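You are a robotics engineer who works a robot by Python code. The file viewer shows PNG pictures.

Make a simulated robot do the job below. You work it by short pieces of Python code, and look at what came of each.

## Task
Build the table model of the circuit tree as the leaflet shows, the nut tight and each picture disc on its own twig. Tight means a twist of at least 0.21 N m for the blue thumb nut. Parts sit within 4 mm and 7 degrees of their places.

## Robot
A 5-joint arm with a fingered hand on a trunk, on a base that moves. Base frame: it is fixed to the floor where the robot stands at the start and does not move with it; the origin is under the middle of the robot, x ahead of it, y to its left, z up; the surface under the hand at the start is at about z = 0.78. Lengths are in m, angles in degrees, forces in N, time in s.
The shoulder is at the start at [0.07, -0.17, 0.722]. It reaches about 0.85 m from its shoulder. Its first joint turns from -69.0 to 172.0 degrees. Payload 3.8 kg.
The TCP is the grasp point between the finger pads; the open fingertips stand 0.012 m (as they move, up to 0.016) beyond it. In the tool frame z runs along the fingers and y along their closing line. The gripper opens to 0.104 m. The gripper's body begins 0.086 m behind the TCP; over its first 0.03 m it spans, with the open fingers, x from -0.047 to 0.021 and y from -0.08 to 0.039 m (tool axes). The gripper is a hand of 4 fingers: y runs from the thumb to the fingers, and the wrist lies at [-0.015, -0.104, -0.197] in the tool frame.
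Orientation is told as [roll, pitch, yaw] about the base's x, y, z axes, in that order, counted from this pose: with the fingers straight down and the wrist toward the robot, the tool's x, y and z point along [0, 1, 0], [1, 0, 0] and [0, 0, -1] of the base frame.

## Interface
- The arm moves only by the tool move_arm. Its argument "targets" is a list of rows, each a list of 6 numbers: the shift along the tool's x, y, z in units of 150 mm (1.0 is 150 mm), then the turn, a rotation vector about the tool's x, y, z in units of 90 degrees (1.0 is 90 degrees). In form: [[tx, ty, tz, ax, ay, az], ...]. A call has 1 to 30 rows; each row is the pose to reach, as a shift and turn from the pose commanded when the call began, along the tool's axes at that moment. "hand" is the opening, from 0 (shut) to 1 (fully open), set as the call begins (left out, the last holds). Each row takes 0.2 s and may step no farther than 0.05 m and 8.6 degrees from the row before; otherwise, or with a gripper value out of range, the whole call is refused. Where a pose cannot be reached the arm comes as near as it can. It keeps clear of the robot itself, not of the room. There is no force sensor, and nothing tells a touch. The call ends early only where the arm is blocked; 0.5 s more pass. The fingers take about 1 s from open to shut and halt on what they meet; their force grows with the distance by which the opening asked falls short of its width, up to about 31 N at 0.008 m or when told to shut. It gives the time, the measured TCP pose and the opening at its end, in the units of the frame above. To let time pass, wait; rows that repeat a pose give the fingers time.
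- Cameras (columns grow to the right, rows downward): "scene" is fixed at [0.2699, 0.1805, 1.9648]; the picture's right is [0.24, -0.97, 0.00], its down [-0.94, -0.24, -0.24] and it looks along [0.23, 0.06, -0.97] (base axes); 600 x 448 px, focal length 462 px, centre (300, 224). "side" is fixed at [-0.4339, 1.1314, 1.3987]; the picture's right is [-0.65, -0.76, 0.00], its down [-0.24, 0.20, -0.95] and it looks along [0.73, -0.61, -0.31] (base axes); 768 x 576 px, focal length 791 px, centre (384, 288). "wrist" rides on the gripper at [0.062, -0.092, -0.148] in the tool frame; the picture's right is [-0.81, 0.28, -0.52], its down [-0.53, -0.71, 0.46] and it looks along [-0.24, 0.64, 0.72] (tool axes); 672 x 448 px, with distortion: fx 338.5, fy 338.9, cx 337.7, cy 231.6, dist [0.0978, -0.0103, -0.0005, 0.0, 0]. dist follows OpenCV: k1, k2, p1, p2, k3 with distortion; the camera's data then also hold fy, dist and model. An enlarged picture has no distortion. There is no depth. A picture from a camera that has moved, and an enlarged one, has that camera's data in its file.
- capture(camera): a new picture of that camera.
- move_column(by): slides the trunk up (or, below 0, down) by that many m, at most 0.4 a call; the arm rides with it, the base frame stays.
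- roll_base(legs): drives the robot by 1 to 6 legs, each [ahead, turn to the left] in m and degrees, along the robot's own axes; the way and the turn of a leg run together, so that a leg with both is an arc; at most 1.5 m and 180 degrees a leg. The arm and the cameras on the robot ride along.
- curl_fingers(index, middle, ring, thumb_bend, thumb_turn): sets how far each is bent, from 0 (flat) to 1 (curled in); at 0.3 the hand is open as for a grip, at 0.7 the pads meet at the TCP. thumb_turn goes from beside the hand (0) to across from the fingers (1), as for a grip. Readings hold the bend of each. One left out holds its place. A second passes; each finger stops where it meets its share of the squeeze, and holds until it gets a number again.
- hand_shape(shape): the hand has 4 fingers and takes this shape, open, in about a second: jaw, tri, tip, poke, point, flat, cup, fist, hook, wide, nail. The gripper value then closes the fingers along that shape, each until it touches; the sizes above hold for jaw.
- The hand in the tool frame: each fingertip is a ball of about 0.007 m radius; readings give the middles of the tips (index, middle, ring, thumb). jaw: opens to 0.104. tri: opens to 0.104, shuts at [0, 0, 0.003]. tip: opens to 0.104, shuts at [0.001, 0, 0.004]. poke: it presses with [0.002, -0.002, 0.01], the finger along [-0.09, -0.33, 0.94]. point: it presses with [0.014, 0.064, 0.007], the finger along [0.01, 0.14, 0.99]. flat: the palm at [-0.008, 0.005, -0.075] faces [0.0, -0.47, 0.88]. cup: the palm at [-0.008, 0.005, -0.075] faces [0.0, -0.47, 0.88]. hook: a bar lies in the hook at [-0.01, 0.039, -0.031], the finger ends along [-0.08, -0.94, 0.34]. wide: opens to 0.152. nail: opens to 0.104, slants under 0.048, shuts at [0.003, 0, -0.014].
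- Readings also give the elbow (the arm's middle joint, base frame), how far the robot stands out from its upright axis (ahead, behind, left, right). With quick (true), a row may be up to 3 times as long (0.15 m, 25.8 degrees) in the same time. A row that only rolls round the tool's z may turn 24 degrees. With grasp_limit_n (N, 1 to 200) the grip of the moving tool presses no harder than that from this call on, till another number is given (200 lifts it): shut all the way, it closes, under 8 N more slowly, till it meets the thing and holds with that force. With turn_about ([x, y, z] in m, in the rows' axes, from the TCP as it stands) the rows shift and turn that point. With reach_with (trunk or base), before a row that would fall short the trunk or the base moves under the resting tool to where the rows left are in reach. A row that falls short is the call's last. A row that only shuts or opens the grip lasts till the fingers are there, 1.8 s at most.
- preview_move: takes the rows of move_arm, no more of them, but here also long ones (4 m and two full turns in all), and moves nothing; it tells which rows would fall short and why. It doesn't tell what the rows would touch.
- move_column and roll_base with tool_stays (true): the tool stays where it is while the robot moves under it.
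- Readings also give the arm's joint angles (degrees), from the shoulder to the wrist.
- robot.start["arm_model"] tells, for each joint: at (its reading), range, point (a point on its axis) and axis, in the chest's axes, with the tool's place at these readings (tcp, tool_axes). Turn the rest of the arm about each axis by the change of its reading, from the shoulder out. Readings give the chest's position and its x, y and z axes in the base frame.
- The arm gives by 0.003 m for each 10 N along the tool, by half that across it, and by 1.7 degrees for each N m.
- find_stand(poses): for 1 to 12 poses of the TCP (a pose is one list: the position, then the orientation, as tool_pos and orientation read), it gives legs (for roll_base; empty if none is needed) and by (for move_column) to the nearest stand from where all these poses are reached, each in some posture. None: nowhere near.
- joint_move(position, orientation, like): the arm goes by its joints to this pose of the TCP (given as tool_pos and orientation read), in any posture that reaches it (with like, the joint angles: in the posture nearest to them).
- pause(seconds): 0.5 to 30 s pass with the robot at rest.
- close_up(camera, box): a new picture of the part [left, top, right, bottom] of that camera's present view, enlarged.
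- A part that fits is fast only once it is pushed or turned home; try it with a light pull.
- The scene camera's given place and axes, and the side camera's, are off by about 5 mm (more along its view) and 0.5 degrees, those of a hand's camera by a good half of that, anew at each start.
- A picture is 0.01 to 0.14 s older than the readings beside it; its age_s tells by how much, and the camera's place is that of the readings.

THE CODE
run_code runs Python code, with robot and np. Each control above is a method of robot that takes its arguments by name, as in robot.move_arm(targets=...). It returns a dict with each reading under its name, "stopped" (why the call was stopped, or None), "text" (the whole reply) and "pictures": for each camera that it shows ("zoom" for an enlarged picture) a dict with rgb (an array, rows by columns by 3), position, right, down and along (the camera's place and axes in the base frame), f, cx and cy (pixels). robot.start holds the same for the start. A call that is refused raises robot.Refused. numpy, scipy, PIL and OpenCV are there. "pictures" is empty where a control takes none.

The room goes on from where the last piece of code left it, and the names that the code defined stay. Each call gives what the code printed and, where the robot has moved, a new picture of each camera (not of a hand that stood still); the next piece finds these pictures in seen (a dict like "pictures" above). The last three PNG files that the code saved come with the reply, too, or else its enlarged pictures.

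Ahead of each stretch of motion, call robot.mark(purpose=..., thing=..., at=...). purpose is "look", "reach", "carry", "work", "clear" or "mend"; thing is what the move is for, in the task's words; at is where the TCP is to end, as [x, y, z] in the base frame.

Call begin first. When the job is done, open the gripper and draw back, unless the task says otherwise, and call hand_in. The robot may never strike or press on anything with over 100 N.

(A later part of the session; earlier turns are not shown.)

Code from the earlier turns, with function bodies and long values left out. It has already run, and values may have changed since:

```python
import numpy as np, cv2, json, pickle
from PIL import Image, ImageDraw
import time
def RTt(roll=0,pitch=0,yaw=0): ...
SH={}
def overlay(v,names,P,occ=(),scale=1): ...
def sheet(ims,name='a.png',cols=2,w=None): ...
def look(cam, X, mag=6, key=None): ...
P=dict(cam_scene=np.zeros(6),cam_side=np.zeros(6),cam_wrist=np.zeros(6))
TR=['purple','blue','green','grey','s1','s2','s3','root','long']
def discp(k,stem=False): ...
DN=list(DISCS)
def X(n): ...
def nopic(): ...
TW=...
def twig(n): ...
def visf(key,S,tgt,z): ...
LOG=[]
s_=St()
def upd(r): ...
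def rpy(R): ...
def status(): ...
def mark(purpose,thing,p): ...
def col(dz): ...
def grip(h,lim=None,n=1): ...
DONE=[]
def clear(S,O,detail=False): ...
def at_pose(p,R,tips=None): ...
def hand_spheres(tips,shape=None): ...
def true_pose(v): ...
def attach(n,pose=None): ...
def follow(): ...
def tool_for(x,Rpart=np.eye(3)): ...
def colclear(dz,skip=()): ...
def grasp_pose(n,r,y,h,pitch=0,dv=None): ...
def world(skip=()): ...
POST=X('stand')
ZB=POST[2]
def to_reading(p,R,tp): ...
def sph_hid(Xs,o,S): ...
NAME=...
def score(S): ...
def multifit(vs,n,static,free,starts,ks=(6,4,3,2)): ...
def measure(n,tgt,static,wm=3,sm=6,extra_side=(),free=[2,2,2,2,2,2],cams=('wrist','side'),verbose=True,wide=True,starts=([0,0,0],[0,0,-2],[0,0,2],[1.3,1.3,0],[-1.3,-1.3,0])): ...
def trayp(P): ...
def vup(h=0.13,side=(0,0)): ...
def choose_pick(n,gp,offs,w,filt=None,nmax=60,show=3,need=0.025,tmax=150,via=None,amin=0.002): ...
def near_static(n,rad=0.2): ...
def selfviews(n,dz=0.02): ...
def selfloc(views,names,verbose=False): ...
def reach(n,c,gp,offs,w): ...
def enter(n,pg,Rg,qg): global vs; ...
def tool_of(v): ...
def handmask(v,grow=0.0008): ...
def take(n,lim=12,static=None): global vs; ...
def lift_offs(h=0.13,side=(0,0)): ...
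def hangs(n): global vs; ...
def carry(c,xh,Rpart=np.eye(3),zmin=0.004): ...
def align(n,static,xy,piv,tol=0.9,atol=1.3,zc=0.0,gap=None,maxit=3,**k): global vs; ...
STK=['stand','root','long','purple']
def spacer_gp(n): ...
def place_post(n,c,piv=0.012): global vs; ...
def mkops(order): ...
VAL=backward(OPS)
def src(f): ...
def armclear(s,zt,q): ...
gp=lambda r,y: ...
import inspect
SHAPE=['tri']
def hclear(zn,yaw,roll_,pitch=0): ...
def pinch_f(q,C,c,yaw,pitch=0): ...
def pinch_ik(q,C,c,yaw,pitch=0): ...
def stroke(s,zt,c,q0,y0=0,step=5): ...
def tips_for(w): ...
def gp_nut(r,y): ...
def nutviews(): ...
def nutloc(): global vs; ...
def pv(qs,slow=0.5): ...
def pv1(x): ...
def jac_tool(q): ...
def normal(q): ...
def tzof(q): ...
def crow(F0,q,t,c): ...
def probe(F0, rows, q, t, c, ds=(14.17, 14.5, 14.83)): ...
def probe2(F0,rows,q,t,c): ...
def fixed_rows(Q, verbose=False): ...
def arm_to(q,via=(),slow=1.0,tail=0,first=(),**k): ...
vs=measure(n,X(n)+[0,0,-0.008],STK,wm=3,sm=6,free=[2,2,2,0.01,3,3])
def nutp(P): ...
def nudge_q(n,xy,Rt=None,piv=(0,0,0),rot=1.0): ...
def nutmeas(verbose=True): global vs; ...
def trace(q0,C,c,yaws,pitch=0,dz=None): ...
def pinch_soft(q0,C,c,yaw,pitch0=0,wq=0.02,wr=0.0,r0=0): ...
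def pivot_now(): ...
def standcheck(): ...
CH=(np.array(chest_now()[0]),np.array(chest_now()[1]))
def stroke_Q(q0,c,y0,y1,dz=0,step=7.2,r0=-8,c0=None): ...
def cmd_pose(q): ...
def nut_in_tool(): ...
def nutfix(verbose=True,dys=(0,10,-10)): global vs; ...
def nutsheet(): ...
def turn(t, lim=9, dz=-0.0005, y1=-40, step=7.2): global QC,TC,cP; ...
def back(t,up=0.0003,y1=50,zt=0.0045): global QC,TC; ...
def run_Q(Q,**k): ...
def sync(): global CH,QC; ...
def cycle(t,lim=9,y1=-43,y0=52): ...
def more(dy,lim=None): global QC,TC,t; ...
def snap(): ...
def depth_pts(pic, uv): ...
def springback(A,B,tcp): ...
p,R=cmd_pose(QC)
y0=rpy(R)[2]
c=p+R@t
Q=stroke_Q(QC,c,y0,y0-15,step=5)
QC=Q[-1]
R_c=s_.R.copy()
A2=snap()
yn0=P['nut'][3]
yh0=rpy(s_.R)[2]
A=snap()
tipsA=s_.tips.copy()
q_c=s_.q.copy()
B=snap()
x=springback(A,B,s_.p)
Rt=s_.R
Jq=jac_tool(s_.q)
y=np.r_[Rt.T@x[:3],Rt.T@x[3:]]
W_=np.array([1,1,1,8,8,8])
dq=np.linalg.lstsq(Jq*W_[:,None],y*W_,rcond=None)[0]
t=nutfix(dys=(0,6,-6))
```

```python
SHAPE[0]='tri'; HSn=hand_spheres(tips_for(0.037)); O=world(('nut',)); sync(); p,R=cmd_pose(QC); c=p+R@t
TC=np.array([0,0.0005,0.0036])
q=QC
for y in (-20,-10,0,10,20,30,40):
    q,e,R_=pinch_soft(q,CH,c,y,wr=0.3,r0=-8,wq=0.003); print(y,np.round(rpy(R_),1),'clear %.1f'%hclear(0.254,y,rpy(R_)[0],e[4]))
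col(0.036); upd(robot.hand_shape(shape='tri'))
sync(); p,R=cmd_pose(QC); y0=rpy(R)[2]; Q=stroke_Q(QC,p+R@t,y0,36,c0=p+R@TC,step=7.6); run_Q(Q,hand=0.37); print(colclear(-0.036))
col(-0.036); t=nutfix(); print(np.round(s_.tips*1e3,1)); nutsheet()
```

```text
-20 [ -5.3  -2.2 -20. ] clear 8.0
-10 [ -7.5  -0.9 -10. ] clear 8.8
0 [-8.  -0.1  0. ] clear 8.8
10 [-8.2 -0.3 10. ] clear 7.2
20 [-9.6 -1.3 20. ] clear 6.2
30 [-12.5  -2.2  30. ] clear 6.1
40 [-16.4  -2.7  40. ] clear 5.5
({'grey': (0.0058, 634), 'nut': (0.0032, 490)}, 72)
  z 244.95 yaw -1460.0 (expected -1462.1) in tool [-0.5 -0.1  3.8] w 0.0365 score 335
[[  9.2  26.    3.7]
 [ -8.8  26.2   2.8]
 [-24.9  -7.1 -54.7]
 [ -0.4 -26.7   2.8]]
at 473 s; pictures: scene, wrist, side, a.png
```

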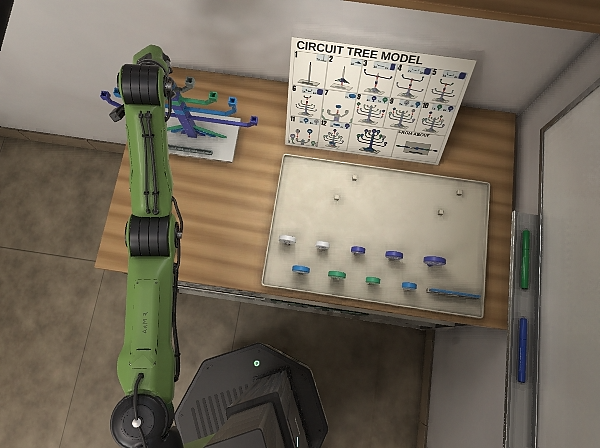

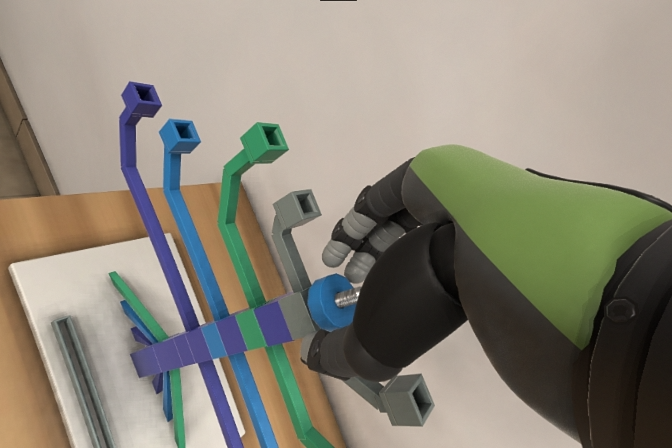

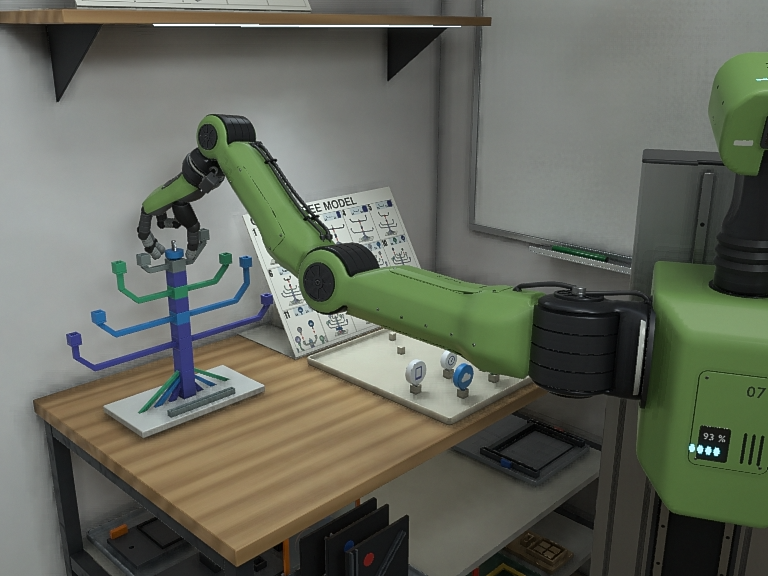

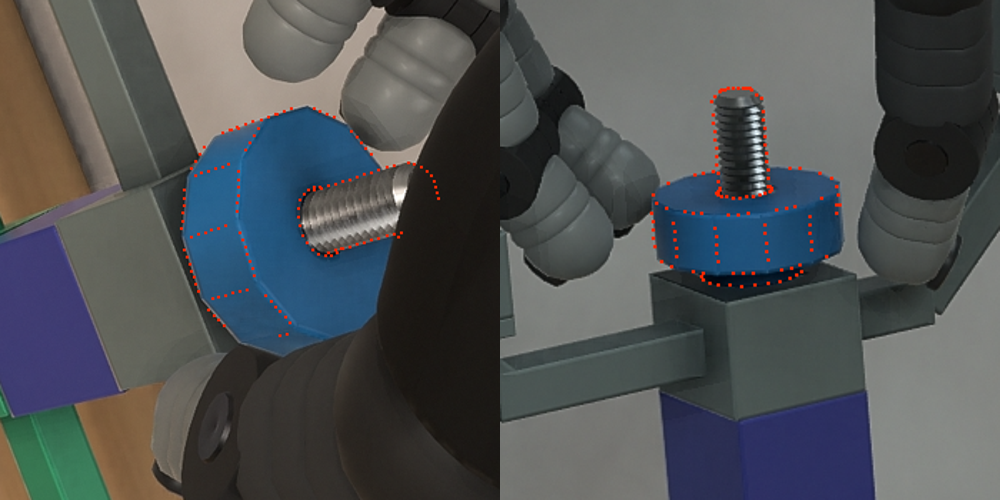

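```python
sync(); yn0=P['nut'][3]; yh0=rpy(s_.R)[2]
turn(t,lim=30,dz=0,y1=yh0-22,step=5); P['nut'][3]+=14; print(np.round(s_.tips[[0,1,3]]*1e3,1).tolist(),s_.w)
t=nutfix(dys=(0,6,-6,12)); print('hand %.1f nut %.1f'%(yh0-rpy(s_.R)[2],yn0-P['nut'][3]))
if yn0-P['nut'][3]<16: d=more(12); print(np.round(s_.tips[[0,1,3]]*1e3,1).tolist(),s_.w)
nutsheet()
```

```text
[[9.2, 12.4, 3.0], [-8.0, 16.4, 3.1], [1.2, -18.6, 2.1]] 0.0184
  z 244.90 yaw -1465.7 (expected -1468.0) in tool [-2.8 -0.9  3.5] w 0.0184 score 256
hand 22.0 nut 5.7
  z 244.83 yaw -1477.8 (expected -1472.9) in tool [-4.4  0.5  4.4] w 0.0176 score 248
hand 33.5 nut 17.8 [[7.0, 12.0, 3.2], [-0.7, -18.7, 1.8]] [ 0.25 -0.07  0.12  0.08 -0.46]
stand moved [-0.27  0.05  0.11  0.1  -0.02  0.07] score 539
[[7.0, 12.0, 3.2], [-8.0, 16.4, 3.1], [-0.7, -18.7, 1.8]] 0.0176
at 477 s; pictures: scene, wrist, side, a.png
```

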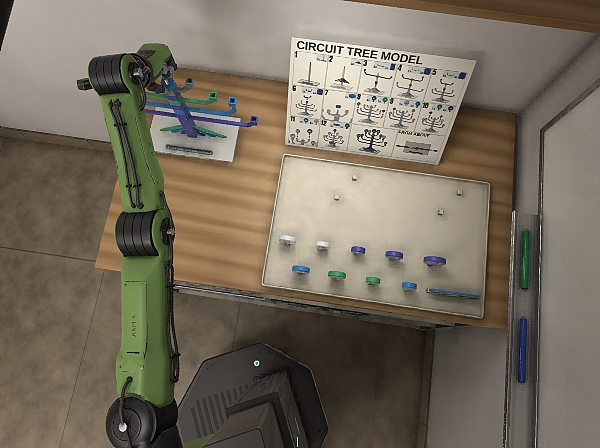

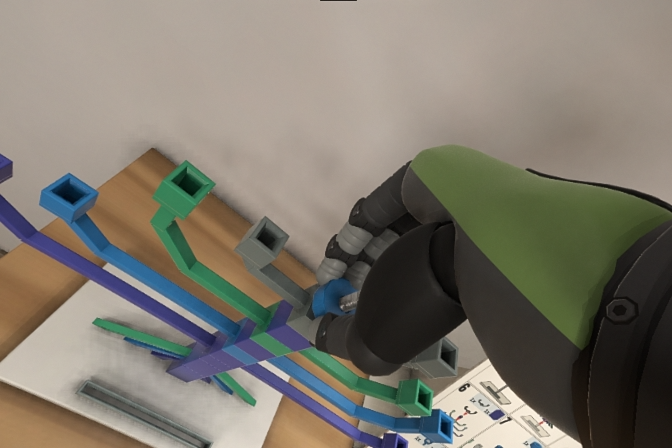

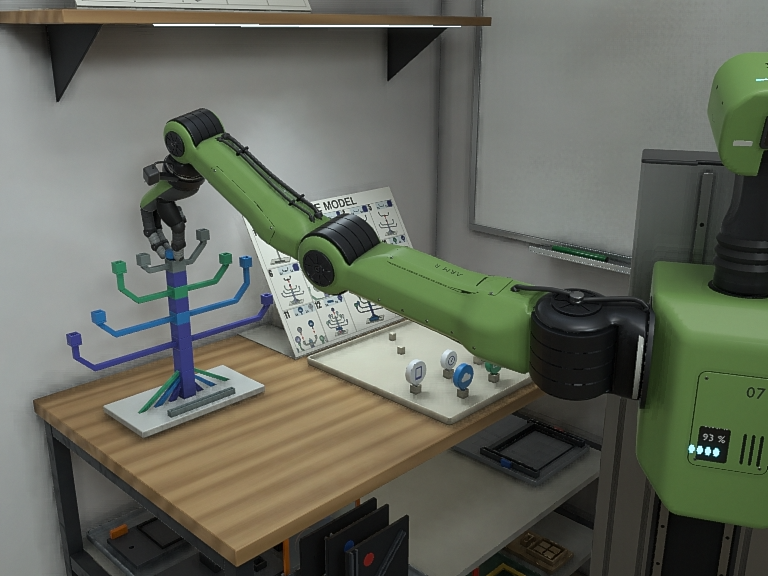

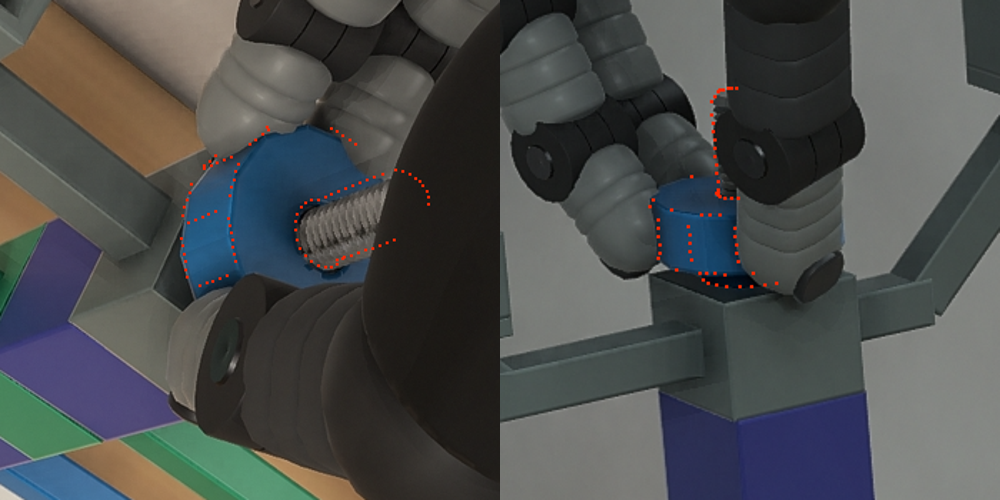

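```python
def release_measure(**k):
    A=snap(); q_c=s_.q.copy(); r=upd(robot.curl_fingers(**k)); B=snap(); x=springback(A,B,s_.p)
    Rt=s_.R; y=np.r_[Rt.T@x[:3],Rt.T@x[3:]]; print('tool axes: shift',np.round(y[:3],2),'turn',np.round(y[3:],3))
    Jq=jac_tool(s_.q); W_=np.array([1,1,1,8,8,8]); dq=np.linalg.lstsq(Jq*W_[:,None],y*W_,rcond=None)[0]; print('as joints',np.round(dq,3),'rest',np.round(y-Jq@dq,3)); return x
print(LOG[-1]['bend'])
x=release_measure(index=0.54,middle=0.54,thumb_bend=0.55); t=nutfix(dys=(0,6,-6,12,-12)); print(np.round(s_.tips*1e3,1)); nutsheet()
```

```text
[0.68, 0.63, 1.0, 0.62, 1.0]
points 225 {'leaflet': 56, 'stand': 9, 'grey': 37, 'green': 30, 'long': 1, 's3': 2, 's1': 1, 's2': 5, 'blue': 36, 'purple': 29, 'root': 16, 'table': 3} inl 0.80
shift mm [ 0.77 -4.37  0.86] turn deg [-0.096  0.005 -0.408] sd [0.013 0.008 0.018 0.003 0.005 0.003]
tool axes: shift [-4.47  0.63 -0.22] turn [ 0.066 -0.099  0.402]
as joints [-0.146  0.369 -0.12  -0.013  0.026] rest [ 0.021  0.229 -0.139  0.017  0.001 -0.002]
  z 244.97 yaw -1465.6 (expected -1477.8) in tool [ 0.5 -1.6  2.8] w 0.0404 score 386
[[  5.1  28.    3.5]
 [-11.3  28.1   3.8]
 [-25.   -4.  -66.6]
 [ -1.8 -27.4   3. ]]
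at 478 s; pictures: scene, wrist, side, a.png
```

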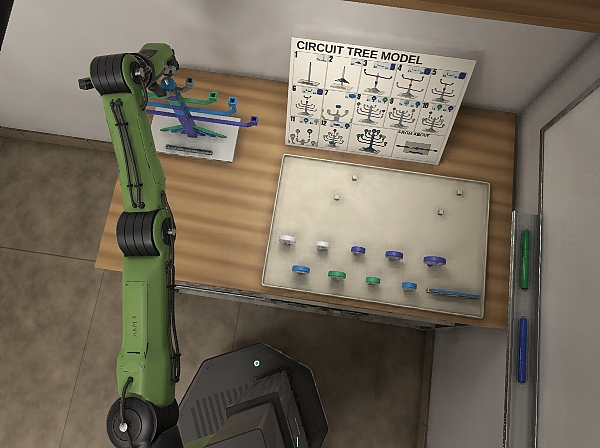

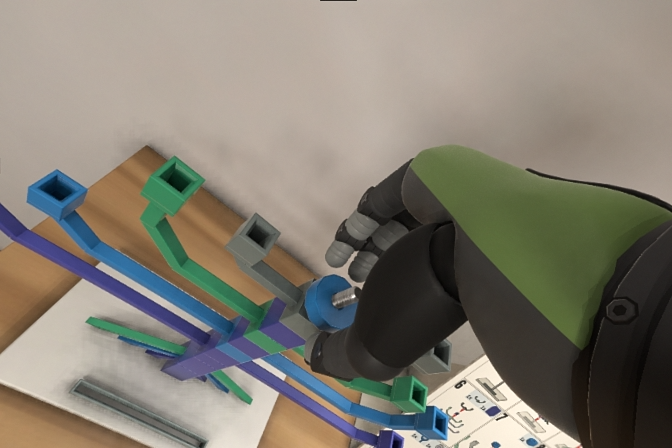

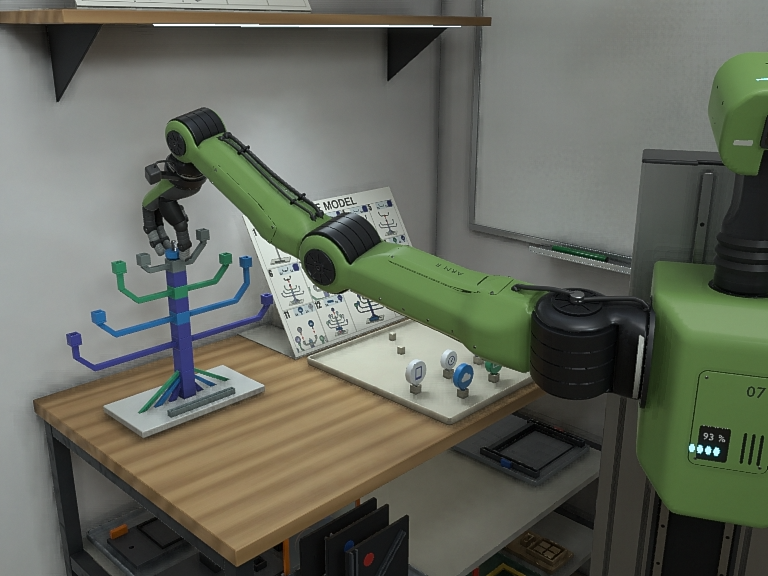

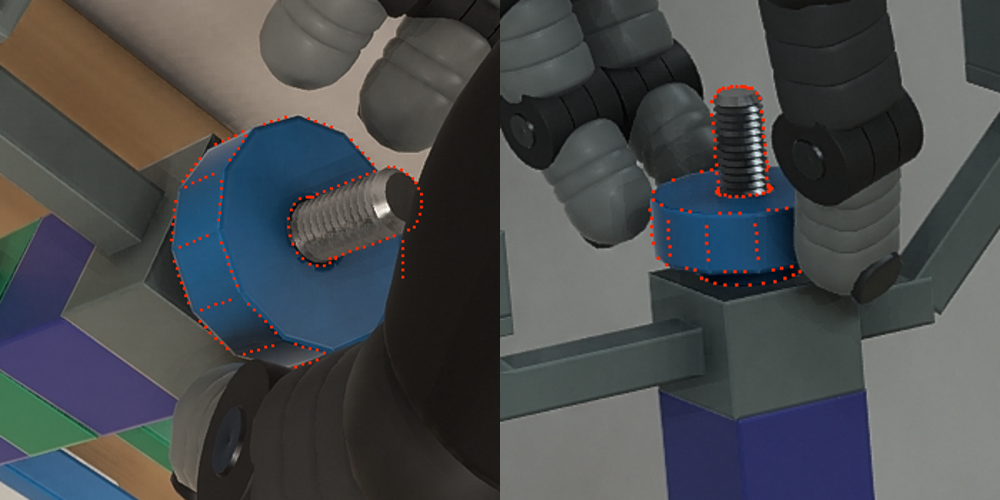

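```python
mark('look',NAME['nut'],s_.p)
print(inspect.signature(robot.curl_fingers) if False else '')
A=snap()
try:
    r=upd(robot.curl_fingers(thumb_bend=0.72,grasp_limit_n=20)); FT=20
except Exception as ex:
    print('refused',str(ex)[:200]); r=upd(robot.curl_fingers(thumb_bend=0.72)); FT=30
print(FT,r['bend'],np.round(s_.tips*1e3,1)); B=snap(); x=springback(A,B,s_.p)
Rt=s_.R; y=np.r_[Rt.T@x[:3],Rt.T@x[3:]]; print('tool axes: shift',np.round(y[:3],2),'turn',np.round(y[3:],3))
Jq=jac_tool(s_.q); W_=np.array([1,1,1,8,8,8]); dq=np.linalg.lstsq(Jq*W_[:,None],y*W_,rcond=None)[0]; print('as joints',np.round(dq,3),'rest',np.round(y-Jq@dq,3))
print('joint torques per N of -y force',np.round(Jq[:3].T@[0,-1,0]*1e-3*180/np.pi,3),'per N of +x',np.round(Jq[:3].T@[1,0,0]*1e-3*180/np.pi,3),'per Nm about z',np.round(Jq[3:].T@[0,0,1],3)); nopic()
```

```text
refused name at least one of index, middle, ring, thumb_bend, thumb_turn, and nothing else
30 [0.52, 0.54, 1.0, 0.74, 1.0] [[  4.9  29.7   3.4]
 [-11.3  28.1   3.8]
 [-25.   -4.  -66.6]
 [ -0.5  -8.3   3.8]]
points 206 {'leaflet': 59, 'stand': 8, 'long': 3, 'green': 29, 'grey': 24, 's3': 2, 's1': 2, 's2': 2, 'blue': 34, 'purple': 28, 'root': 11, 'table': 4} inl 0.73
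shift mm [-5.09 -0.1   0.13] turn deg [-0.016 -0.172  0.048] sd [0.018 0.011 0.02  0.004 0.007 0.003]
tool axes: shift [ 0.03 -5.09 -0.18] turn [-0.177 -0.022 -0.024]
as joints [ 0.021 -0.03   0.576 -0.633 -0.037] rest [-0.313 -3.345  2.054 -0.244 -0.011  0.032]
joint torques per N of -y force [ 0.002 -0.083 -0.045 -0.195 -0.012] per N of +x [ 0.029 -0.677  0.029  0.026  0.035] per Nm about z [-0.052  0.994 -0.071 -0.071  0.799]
at 480 s; pictures: scene, wrist, side, a.png
```

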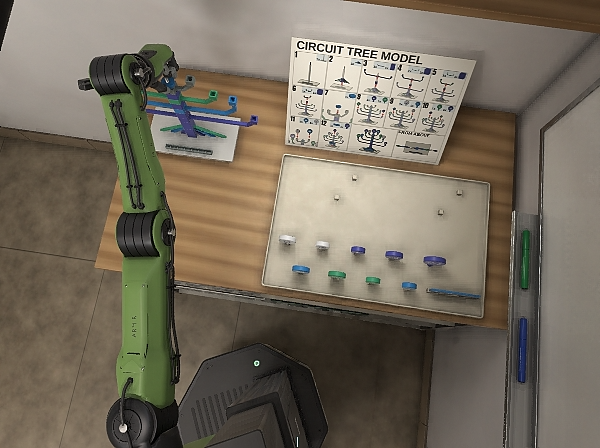

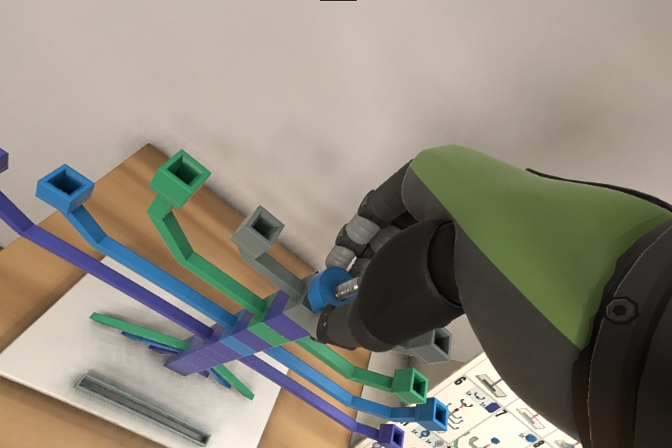

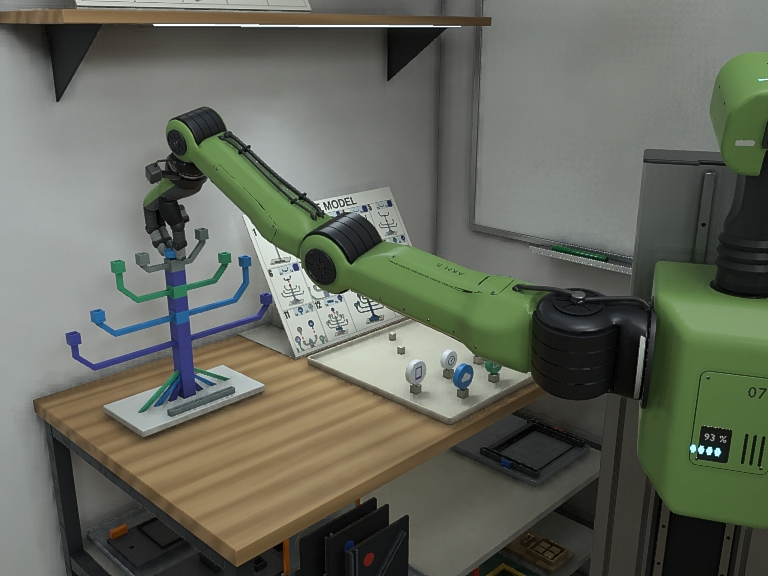

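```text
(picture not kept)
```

```python
mark('work',NAME['nut'],s_.p)
upd(robot.curl_fingers(thumb_bend=0.55)); t=nutfix()
sync(); p,R=cmd_pose(QC); y0=rpy(R)[2]; TC=np.array([-0.0055,0.0003,0.0042]); Q=stroke_Q(QC,p+R@t,y0,24,c0=p+R@TC,step=7); assert run_Q(Q)
t=nutfix(); yn0=P['nut'][3]; yh0=rpy(s_.R)[2]
r=upd(robot.curl_fingers(middle=0.72,thumb_bend=0.72)); print(r['bend'],np.round(s_.tips[[0,1,3]]*1e3,1).tolist())
t2=nutfix(dys=(0,6,-6)); nutsheet()
```

```text
z 244.98 yaw -1466.2 (expected -1465.6) in tool [ 0.7 -1.8  2.7] w 0.0369 score 394
  z 244.94 yaw -1468.7 (expected -1466.2) in tool [-7.1  0.4  5.2] w 0.0368 score 330
[0.57, 0.55, 1.0, 0.71, 1.0] [[4.8, 24.3, 3.0], [-12.7, 24.4, 6.9], [0.3, -11.3, 5.6]]
  z 245.53 yaw -1468.0 (expected -1468.7) in tool [-7.1  5.3  7.6] w 0.0206 score 264
at 484 s; pictures: scene, wrist, side, a.png
```

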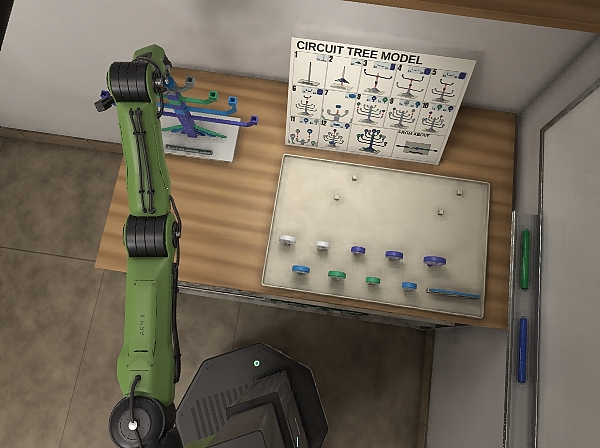

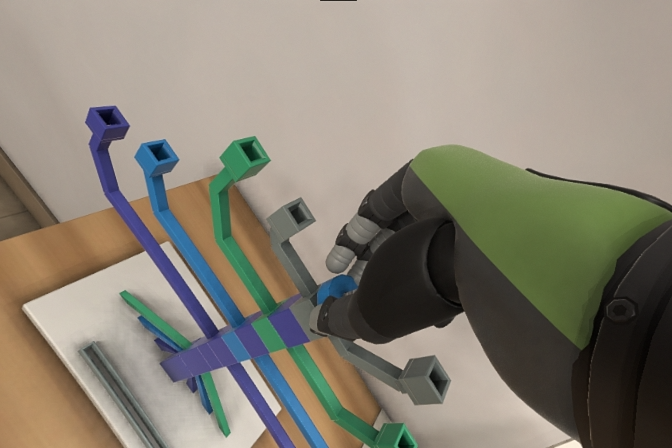

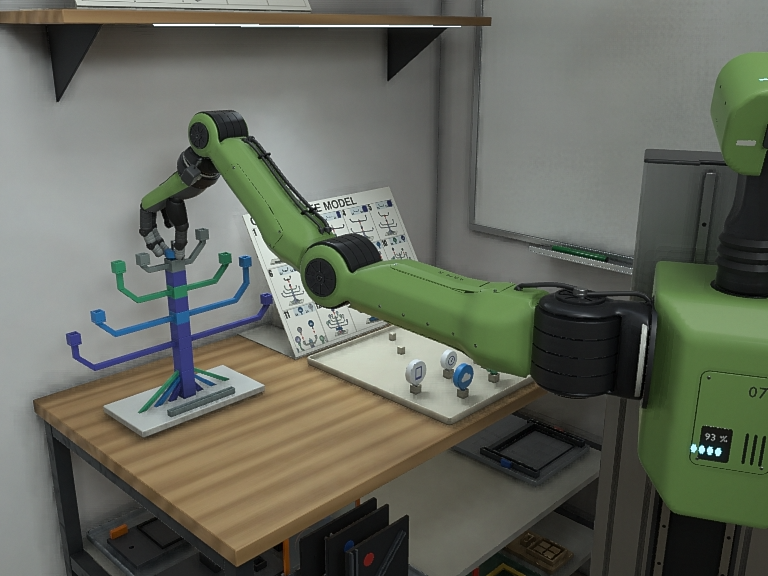

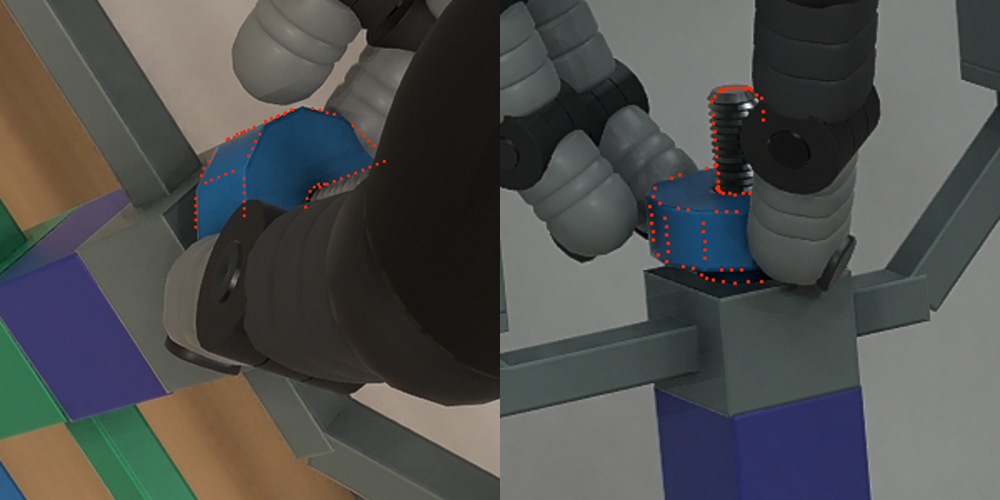

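```python
standcheck()
p,R=cmd_pose(QC:=Q[-1]); y0=rpy(R)[2]; TC=t.copy(); Q2=stroke_Q(QC,p+R@t,y0,y0-17,step=5); assert run_Q(Q2); print(np.round(s_.tips[[0,1,3]]*1e3,1).tolist()); d=standcheck()
x=release_measure(middle=0.54,thumb_bend=0.55); P['nut'][3]-=5; P['nut'][2]=(ZB+0.2489)*1e3; t=nutfix(dys=(0,6,-6,12,-12)); print('nut advanced %.1f'%(yn0-P['nut'][3])); standcheck(); nutsheet()
```

```text
stand moved [ 0.13  0.67  0.33 -0.21  0.33 -0.15] score 496
[[4.8, 24.3, 3.0], [-11.1, 25.1, 7.1], [-4.4, -11.3, 4.0]]
stand moved [ 0.34  0.12  0.27 -0.09  0.33 -0.07] score 429
points 186 {'leaflet': 38, 'stand': 13, 'grey': 17, 'green': 25, 'long': 4, 's3': 3, 's1': 2, 's2': 4, 'blue': 30, 'purple': 24, 'root': 19, 'table': 7} inl 0.55
shift mm [ 6.1  -1.53 -1.  ] turn deg [ 0.103  0.864 -0.66 ] sd [0.031 0.018 0.031 0.007 0.011 0.005]
tool axes: shift [-2.09  5.87  1.33] turn [0.927 0.202 0.54 ]
as joints [-0.167  0.18  -0.976  0.365  0.518] rest [-0.109  5.195 -3.23   0.374  0.053 -0.07 ]
  z 244.98 yaw -1467.7 (expected -1473.0) in tool [-5.4 -0.2  3.8] w 0.0379 score 376
nut advanced -1.0
stand moved [-0.24  0.07  0.11  0.1  -0.02  0.07] score 528
at 486 s; pictures: scene, wrist, side, a.png
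```

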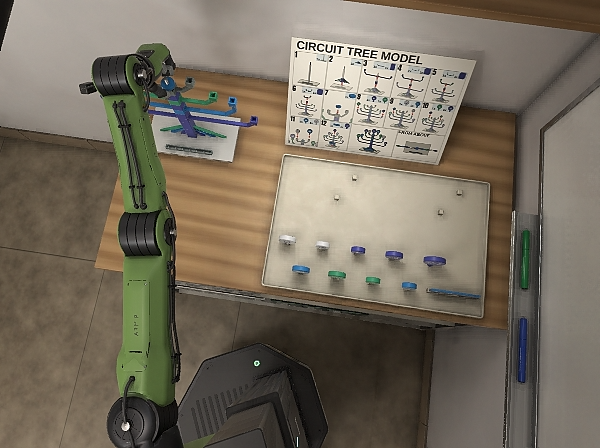

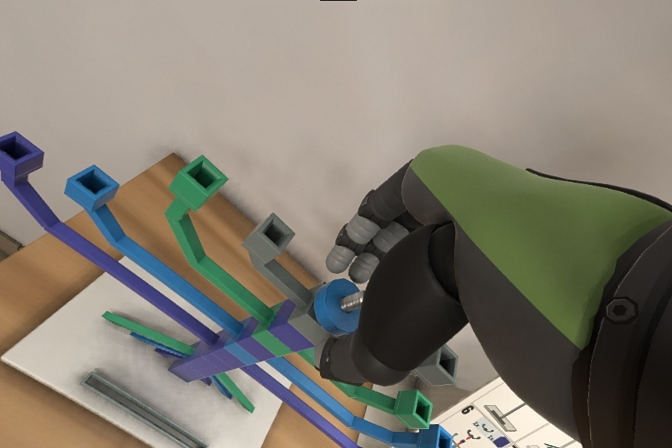

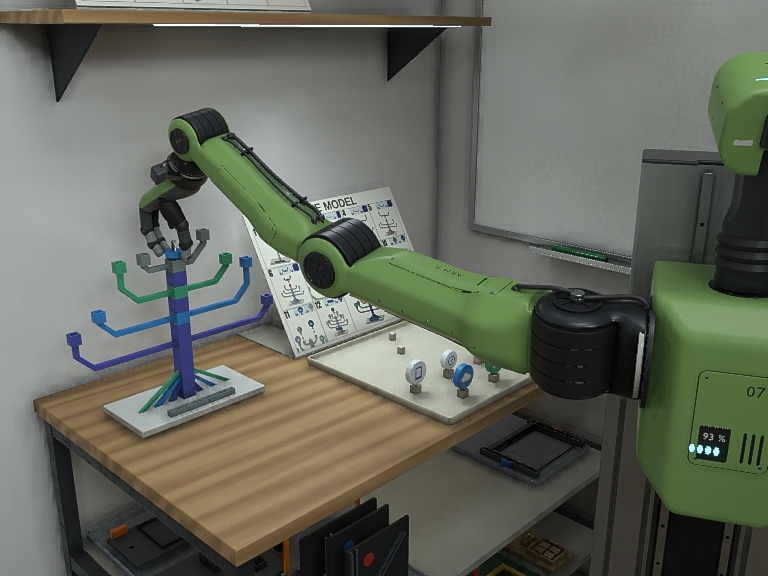

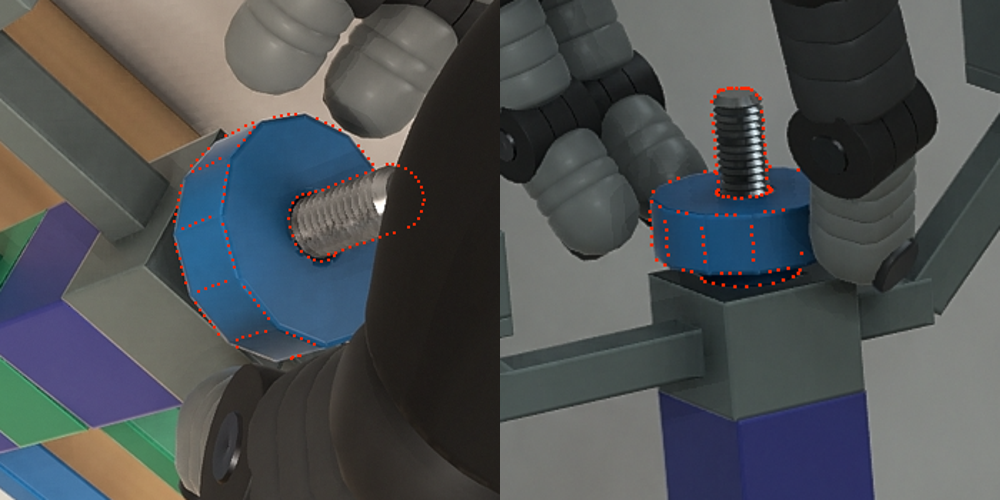

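```python
STK.append('nut'); DONE.append('nut'); SHAPE[0]='tri'
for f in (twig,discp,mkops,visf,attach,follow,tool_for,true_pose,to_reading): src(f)
print(TW); print(DN,TR)
for k in DN: print(k,np.round(P[k],1),P.get('d_'+k),np.round(P.get('h_'+k,[0]),1))
for k in TR[:4]: print(k,np.round(P[k],2),P.get('d_'+k))
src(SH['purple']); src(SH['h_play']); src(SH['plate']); print(P.get('d_plate'),P['h_plate'],P['d_stand']); print({k:v for k,v in P.items() if k.startswith('d_')}.keys())
```

```text
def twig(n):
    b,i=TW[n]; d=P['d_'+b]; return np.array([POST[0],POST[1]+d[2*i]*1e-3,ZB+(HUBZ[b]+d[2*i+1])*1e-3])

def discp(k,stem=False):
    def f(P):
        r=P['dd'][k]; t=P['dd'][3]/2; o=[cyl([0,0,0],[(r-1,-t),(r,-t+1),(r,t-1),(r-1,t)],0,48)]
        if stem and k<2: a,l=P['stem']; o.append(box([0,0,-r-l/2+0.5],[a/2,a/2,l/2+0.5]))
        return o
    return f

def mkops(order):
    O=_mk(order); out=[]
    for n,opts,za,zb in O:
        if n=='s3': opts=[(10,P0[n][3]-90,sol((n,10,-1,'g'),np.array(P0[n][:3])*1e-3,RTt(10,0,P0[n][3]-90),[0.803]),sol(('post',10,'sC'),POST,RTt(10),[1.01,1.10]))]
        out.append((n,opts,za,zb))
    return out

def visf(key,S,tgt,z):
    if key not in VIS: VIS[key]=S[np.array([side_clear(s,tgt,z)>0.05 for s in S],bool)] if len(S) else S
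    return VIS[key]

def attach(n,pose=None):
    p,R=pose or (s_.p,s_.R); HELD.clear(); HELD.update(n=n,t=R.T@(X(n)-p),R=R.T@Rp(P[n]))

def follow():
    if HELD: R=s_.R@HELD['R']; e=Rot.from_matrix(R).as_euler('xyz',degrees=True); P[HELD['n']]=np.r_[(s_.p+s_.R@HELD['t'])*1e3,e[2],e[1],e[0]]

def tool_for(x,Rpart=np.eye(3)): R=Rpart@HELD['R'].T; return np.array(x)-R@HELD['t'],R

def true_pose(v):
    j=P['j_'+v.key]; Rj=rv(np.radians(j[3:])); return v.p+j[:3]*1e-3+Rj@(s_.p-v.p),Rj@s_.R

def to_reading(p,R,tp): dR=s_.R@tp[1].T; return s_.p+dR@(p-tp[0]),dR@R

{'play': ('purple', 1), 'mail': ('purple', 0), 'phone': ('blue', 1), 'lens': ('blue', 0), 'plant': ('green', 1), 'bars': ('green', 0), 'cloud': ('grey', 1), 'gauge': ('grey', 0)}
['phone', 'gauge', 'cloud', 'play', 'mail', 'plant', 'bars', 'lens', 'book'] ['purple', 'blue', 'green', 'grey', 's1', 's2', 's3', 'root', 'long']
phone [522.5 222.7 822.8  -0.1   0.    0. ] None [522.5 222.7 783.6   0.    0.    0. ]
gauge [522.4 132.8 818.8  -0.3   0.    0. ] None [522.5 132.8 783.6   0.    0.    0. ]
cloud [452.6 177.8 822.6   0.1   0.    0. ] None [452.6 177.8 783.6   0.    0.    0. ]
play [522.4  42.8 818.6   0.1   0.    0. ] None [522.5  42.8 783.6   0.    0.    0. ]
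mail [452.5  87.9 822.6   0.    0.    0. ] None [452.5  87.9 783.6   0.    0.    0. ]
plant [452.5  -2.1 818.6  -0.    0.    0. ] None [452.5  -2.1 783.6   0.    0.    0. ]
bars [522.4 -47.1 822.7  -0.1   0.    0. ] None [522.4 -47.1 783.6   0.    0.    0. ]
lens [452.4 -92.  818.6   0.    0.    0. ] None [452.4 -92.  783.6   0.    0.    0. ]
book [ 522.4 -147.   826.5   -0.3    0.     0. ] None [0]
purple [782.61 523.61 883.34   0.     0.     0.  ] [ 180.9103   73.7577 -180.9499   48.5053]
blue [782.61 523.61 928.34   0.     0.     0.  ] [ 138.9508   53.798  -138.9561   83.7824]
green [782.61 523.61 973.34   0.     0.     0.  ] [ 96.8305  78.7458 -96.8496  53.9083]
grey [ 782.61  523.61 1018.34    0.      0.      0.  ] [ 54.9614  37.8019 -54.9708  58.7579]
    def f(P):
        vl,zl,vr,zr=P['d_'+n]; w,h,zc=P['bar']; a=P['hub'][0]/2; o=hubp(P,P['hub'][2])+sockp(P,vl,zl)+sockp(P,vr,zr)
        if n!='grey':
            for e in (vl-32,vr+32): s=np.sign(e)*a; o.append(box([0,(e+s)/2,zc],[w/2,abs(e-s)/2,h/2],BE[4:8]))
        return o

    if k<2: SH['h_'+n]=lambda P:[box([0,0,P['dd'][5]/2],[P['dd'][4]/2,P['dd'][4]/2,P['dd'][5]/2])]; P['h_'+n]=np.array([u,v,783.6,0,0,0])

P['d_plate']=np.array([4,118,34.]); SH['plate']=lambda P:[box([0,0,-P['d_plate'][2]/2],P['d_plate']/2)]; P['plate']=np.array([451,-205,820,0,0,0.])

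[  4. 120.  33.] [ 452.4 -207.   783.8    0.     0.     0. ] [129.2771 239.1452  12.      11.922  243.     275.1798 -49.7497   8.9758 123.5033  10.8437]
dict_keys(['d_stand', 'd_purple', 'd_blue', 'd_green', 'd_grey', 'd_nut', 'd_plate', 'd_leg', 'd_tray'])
at 486 s; pictures: none, as the robot has not moved
```

```python
ims=[Image.fromarray(robot.close_up(camera='scene',box=b)['pictures']['zoom']['rgb']).resize((1000,747),Image.BICUBIC) for b in ([350,85,430,145],[395,92,475,152],[286,115,366,175],[345,120,425,180])]
im=Image.new('RGB',(2000,1494))
for i,x in enumerate(ims): im.paste(x,(1000*(i%2),747*(i//2)))
im.save('a.png')
```

```text
at 486 s; pictures: a.png
```

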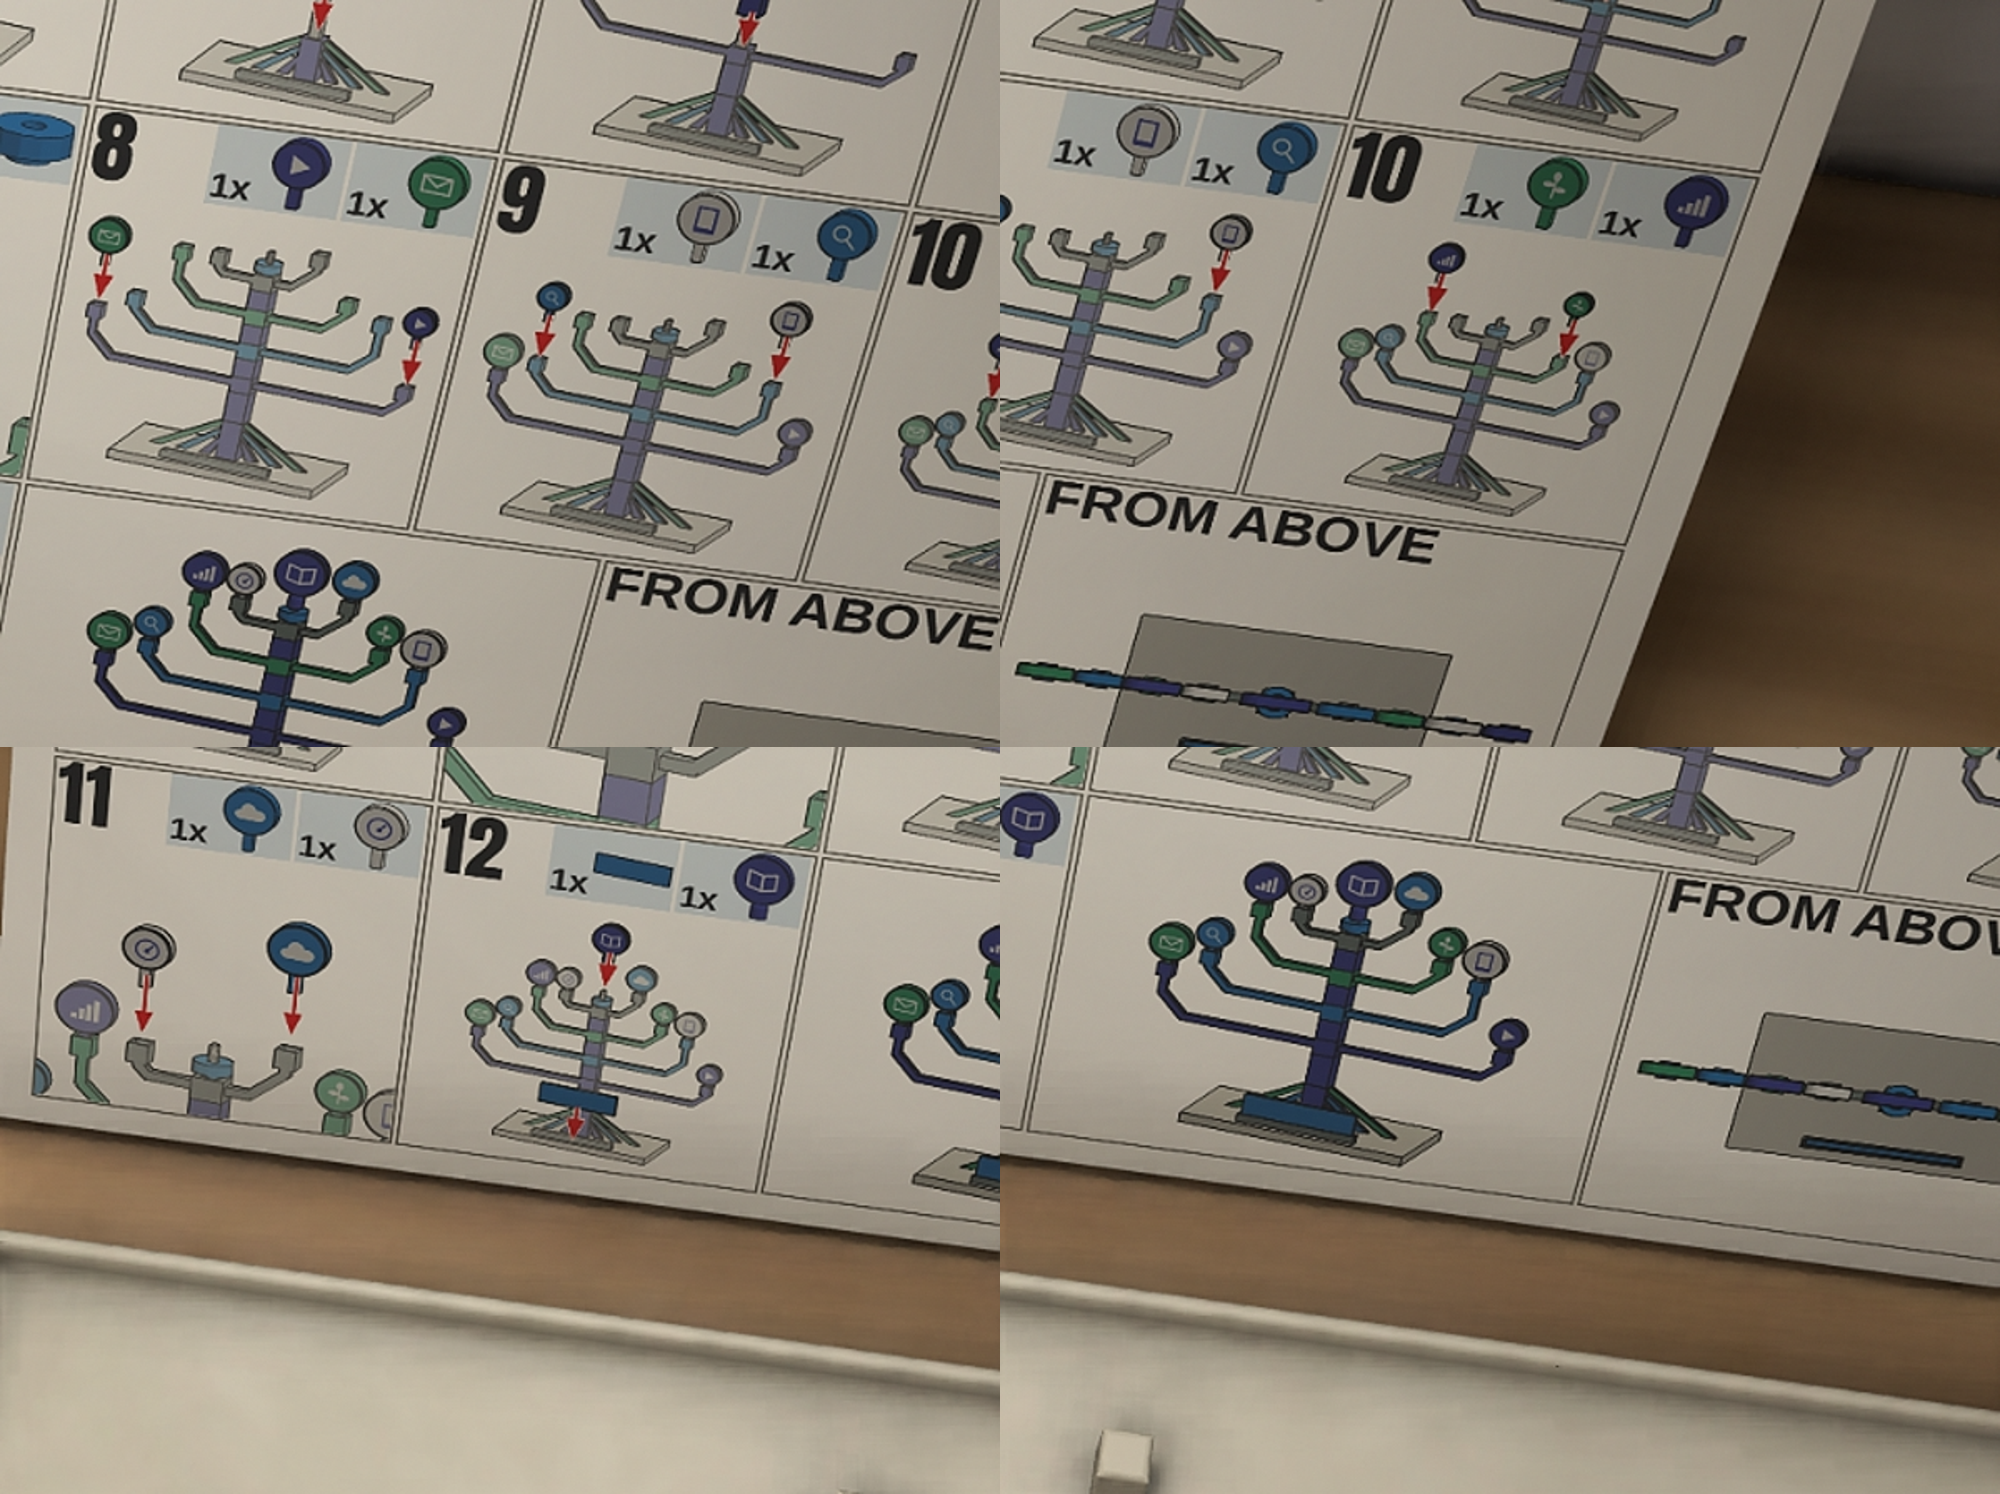

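```python
print(P['dd'],P['stem']); RAD={k:(18 if abs(P[k][2]-818.6)<1 else 22 if abs(P[k][2]-822.6)<1 else 27)*1e-3 for k in DN}
SEQ=['play','mail','phone','lens','plant','bars','cloud','gauge']
def seat(n): return twig(n)+[0,0,RAD[n]+0.002] if n in TW else POST+[0,0,0.259+0.002+0.014+0.027]
PB={k:P[k].copy() for k in DN}
for n in SEQ+['book']:
    out=[]
    for r in (-12,0,12,24):
        for h in (0.004,):
            p,R=grasp_pose(n,r,0,h+0.0037); a=clear(np.vstack([at_pose(p,R,tips_for(0.028))+[0,0,z,0] for z in np.arange(0,0.1,0.004)]),world((n,'h_'+n)))
            p2=p-X(n)+seat(n); b=clear(np.vstack([at_pose(p2,R,tips_for(w_))+[0,0,z,0] for z in np.arange(0,0.1,0.004) for w_ in (0.012,0.028)]),world((n,)))
            out.append('r%d tray %.0f %s tree %.0f %s'%(r,a[0]*1e3,a[1],b[0]*1e3,b[1]))
    print(n,[l['r'] for l in VAL[n]],' | '.join(out)); P[n]=np.r_[seat(n)*1e3,0,0,0]
for k in DN: P[k]=PB[k].copy()
```

```text
[17.7765 21.7854 26.6866 12.2836 14.454  15.1062] [ 8. 15.]
play [0, 12, 24] r-12 tray 29 mail tree 15 blue | r0 tray 31 table tree 17 purple | r12 tray 30 table tree 16 purple | r24 tray 24 bars tree 14 purple
mail [0, 12] r-12 tray 28 gauge tree 19 blue | r0 tray 31 gauge tree 19 blue | r12 tray 31 tray tree 19 green | r24 tray 32 tray tree -2 green
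phone [0, 12, 24] r-12 tray 34 table tree 20 blue | r0 tray 32 cloud tree 21 blue | r12 tray 30 cloud tree 19 blue | r24 tray 27 cloud tree 18 blue
lens [0, 12] r-12 tray 22 bars tree 8 green | r0 tray 25 bars tree -1 green | r12 tray 21 book tree -9 green | r24 tray 15 book tree -9 green
plant [0, 12, 24] r-12 tray 27 bars tree 10 phone | r0 tray 24 bars tree 9 phone | r12 tray 21 bars tree 9 phone | r24 tray 16 bars tree 9 phone
bars [0, 12] r-12 tray 34 table tree 20 green | r0 tray 35 table tree 21 green | r12 tray 34 table tree 19 green | r24 tray 28 book tree 18 green
cloud [0, 12, 24] r-12 tray 32 tray tree 6 shelf | r0 tray 29 gauge tree 6 shelf | r12 tray 27 gauge tree 12 shelf | r24 tray 23 gauge tree 18 grey
gauge [0] r-12 tray 30 table tree 7 bars | r0 tray 31 table tree 7 bars | r12 tray 30 table tree 7 bars | r24 tray 28 table tree 8 bars
book [0, 12] r-12 tray 35 plate tree 11 shelf | r0 tray 35 plate tree 11 shelf | r12 tray 35 plate tree 9 cloud | r24 tray 34 plate tree -1 cloud
at 486 s; pictures: none, as the robot has not moved
```

```python
NAME.update(play='play disc',mail='envelope disc',phone='tablet disc',lens='magnifier disc',plant='plant disc',bars='bar chart disc',cloud='cloud disc',gauge='gauge disc',book='book disc',plate='name plate')
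def disc_gp(n,h=0.003): return lambda r,y:(lambda R:(X(n)+[0,0,h]-R@np.array([0,0,0.0037]),R))(RTt(r,0,y))
n='play'; w=0.028; offs=vup(0.12); gp=disc_gp(n)
print(colclear(0.1))
C=choose_pick(n,gp,offs,w,show=6,via=10,nmax=80)
```

```text
({'grey': (0.0083, 22), 'nut': (0.0039, 58)}, 72)
141.6 r24 y0 [-0.12  0.4  70.    0.38] [146 125  29 -85 -61] [ 143  118   43 -104  -54] cost 8.9 col +0.100 ba legs [[0.16, 31.2], [0.0, -77.3]] col +0.055 clear (0.0268, 'shelf', 7) end (0.0414, 'play', 34) appr (0.0169, 'h_play') []
141.8 r0 y0 [-0.08  0.6  50.    0.13] [122 102  33 -95 -60] [ 117   97   52 -101  -54] cost 8.9 col +0.071 ba legs [[0.33, -28.97], [0.0, -37.13]] col -0.175 clear (0.035, 'grey', 709) end (0.1278, 'tray', 1013) appr (0.0197, 'h_play') []
143.2 r12 y0 [-0.12  0.45 70.    0.38] [140 126  25 -76 -66] [137 120  40 -96 -59] cost 8.2 col +0.100 ba legs [[0.2, 11.92], [0.0, -58.02]] col +0.056 clear (0.0268, 'shelf', 7) end (0.0422, 'play', 34) appr (0.0183, 'h_play') []
144.7 r0 y0 [-0.12  0.55 55.    0.1 ] [120 101  38 -97 -54] [ 114   97   56 -101  -49] cost 9.4 col +0.071 ba legs [[0.29, -9.3], [0.0, -51.8]] col -0.200 clear (0.0469, 'stand', 55) end (0.1142, 'tray', 1013) appr (0.0197, 'h_play') []
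146.0 r0 y0 [-0.04  0.05 30.    0.39] [  6  20 117 -91  34] [  15   23  132 -107   32] cost 9.7 col +0.100 ab legs [[-0.25, -64.72], [0.0, -21.38]] col +0.059 clear (0.0268, 'shelf', 7) end (0.0373, 'play', 58) appr (0.0197, 'h_play') []
at 486 s; pictures: none, as the robot has not moved
```

```python
mark('clear',NAME['nut'],s_.p+[0,0,0.1]); col(C[0][4]['z1']-s_.zt)
tp,err=reach(n,C[0],gp,offs,w); status()
sheet([overlay(v,[n,'h_'+n],P) for v in vs[:2]],w=500,cols=2)
```

```text
rot err [ 0.01  1.43 -0.05] q [147.  125.2  29.6 -86.5 -60.9] clear {'play': 0.0084}
  selfloc j [ 0.4  -0.23 -1.12 -0.01 -0.   -0.04] score 256
  rot err [ 0.01  1.41 -0.05] dist [  0.8   0.9 -21.6]
  selfloc j [-0.13  0.07 -0.21  0.04 -0.01 -0.06] score 220
  err [-0.   0.8  0.5] rpy [25.6  0.3  0.2] tips [[20.7, 8.9, 7.3], [21.2, -7.2, -1.0], [-21.7, 0.2, 4.0]]
t 501.3 tcp [522.5  42.1 825.7] rpy [25.59  0.29  0.22] base [-0.119  0.395 69.697] zt 1.2091 q [146.7 125.   29.1 -86.6 -60.1] w 0.0275 | fk err [-1.2 -0.3 -1.5] [-0.27  0.12  0.08]
at 501 s; pictures: scene, wrist, side, a.png
```

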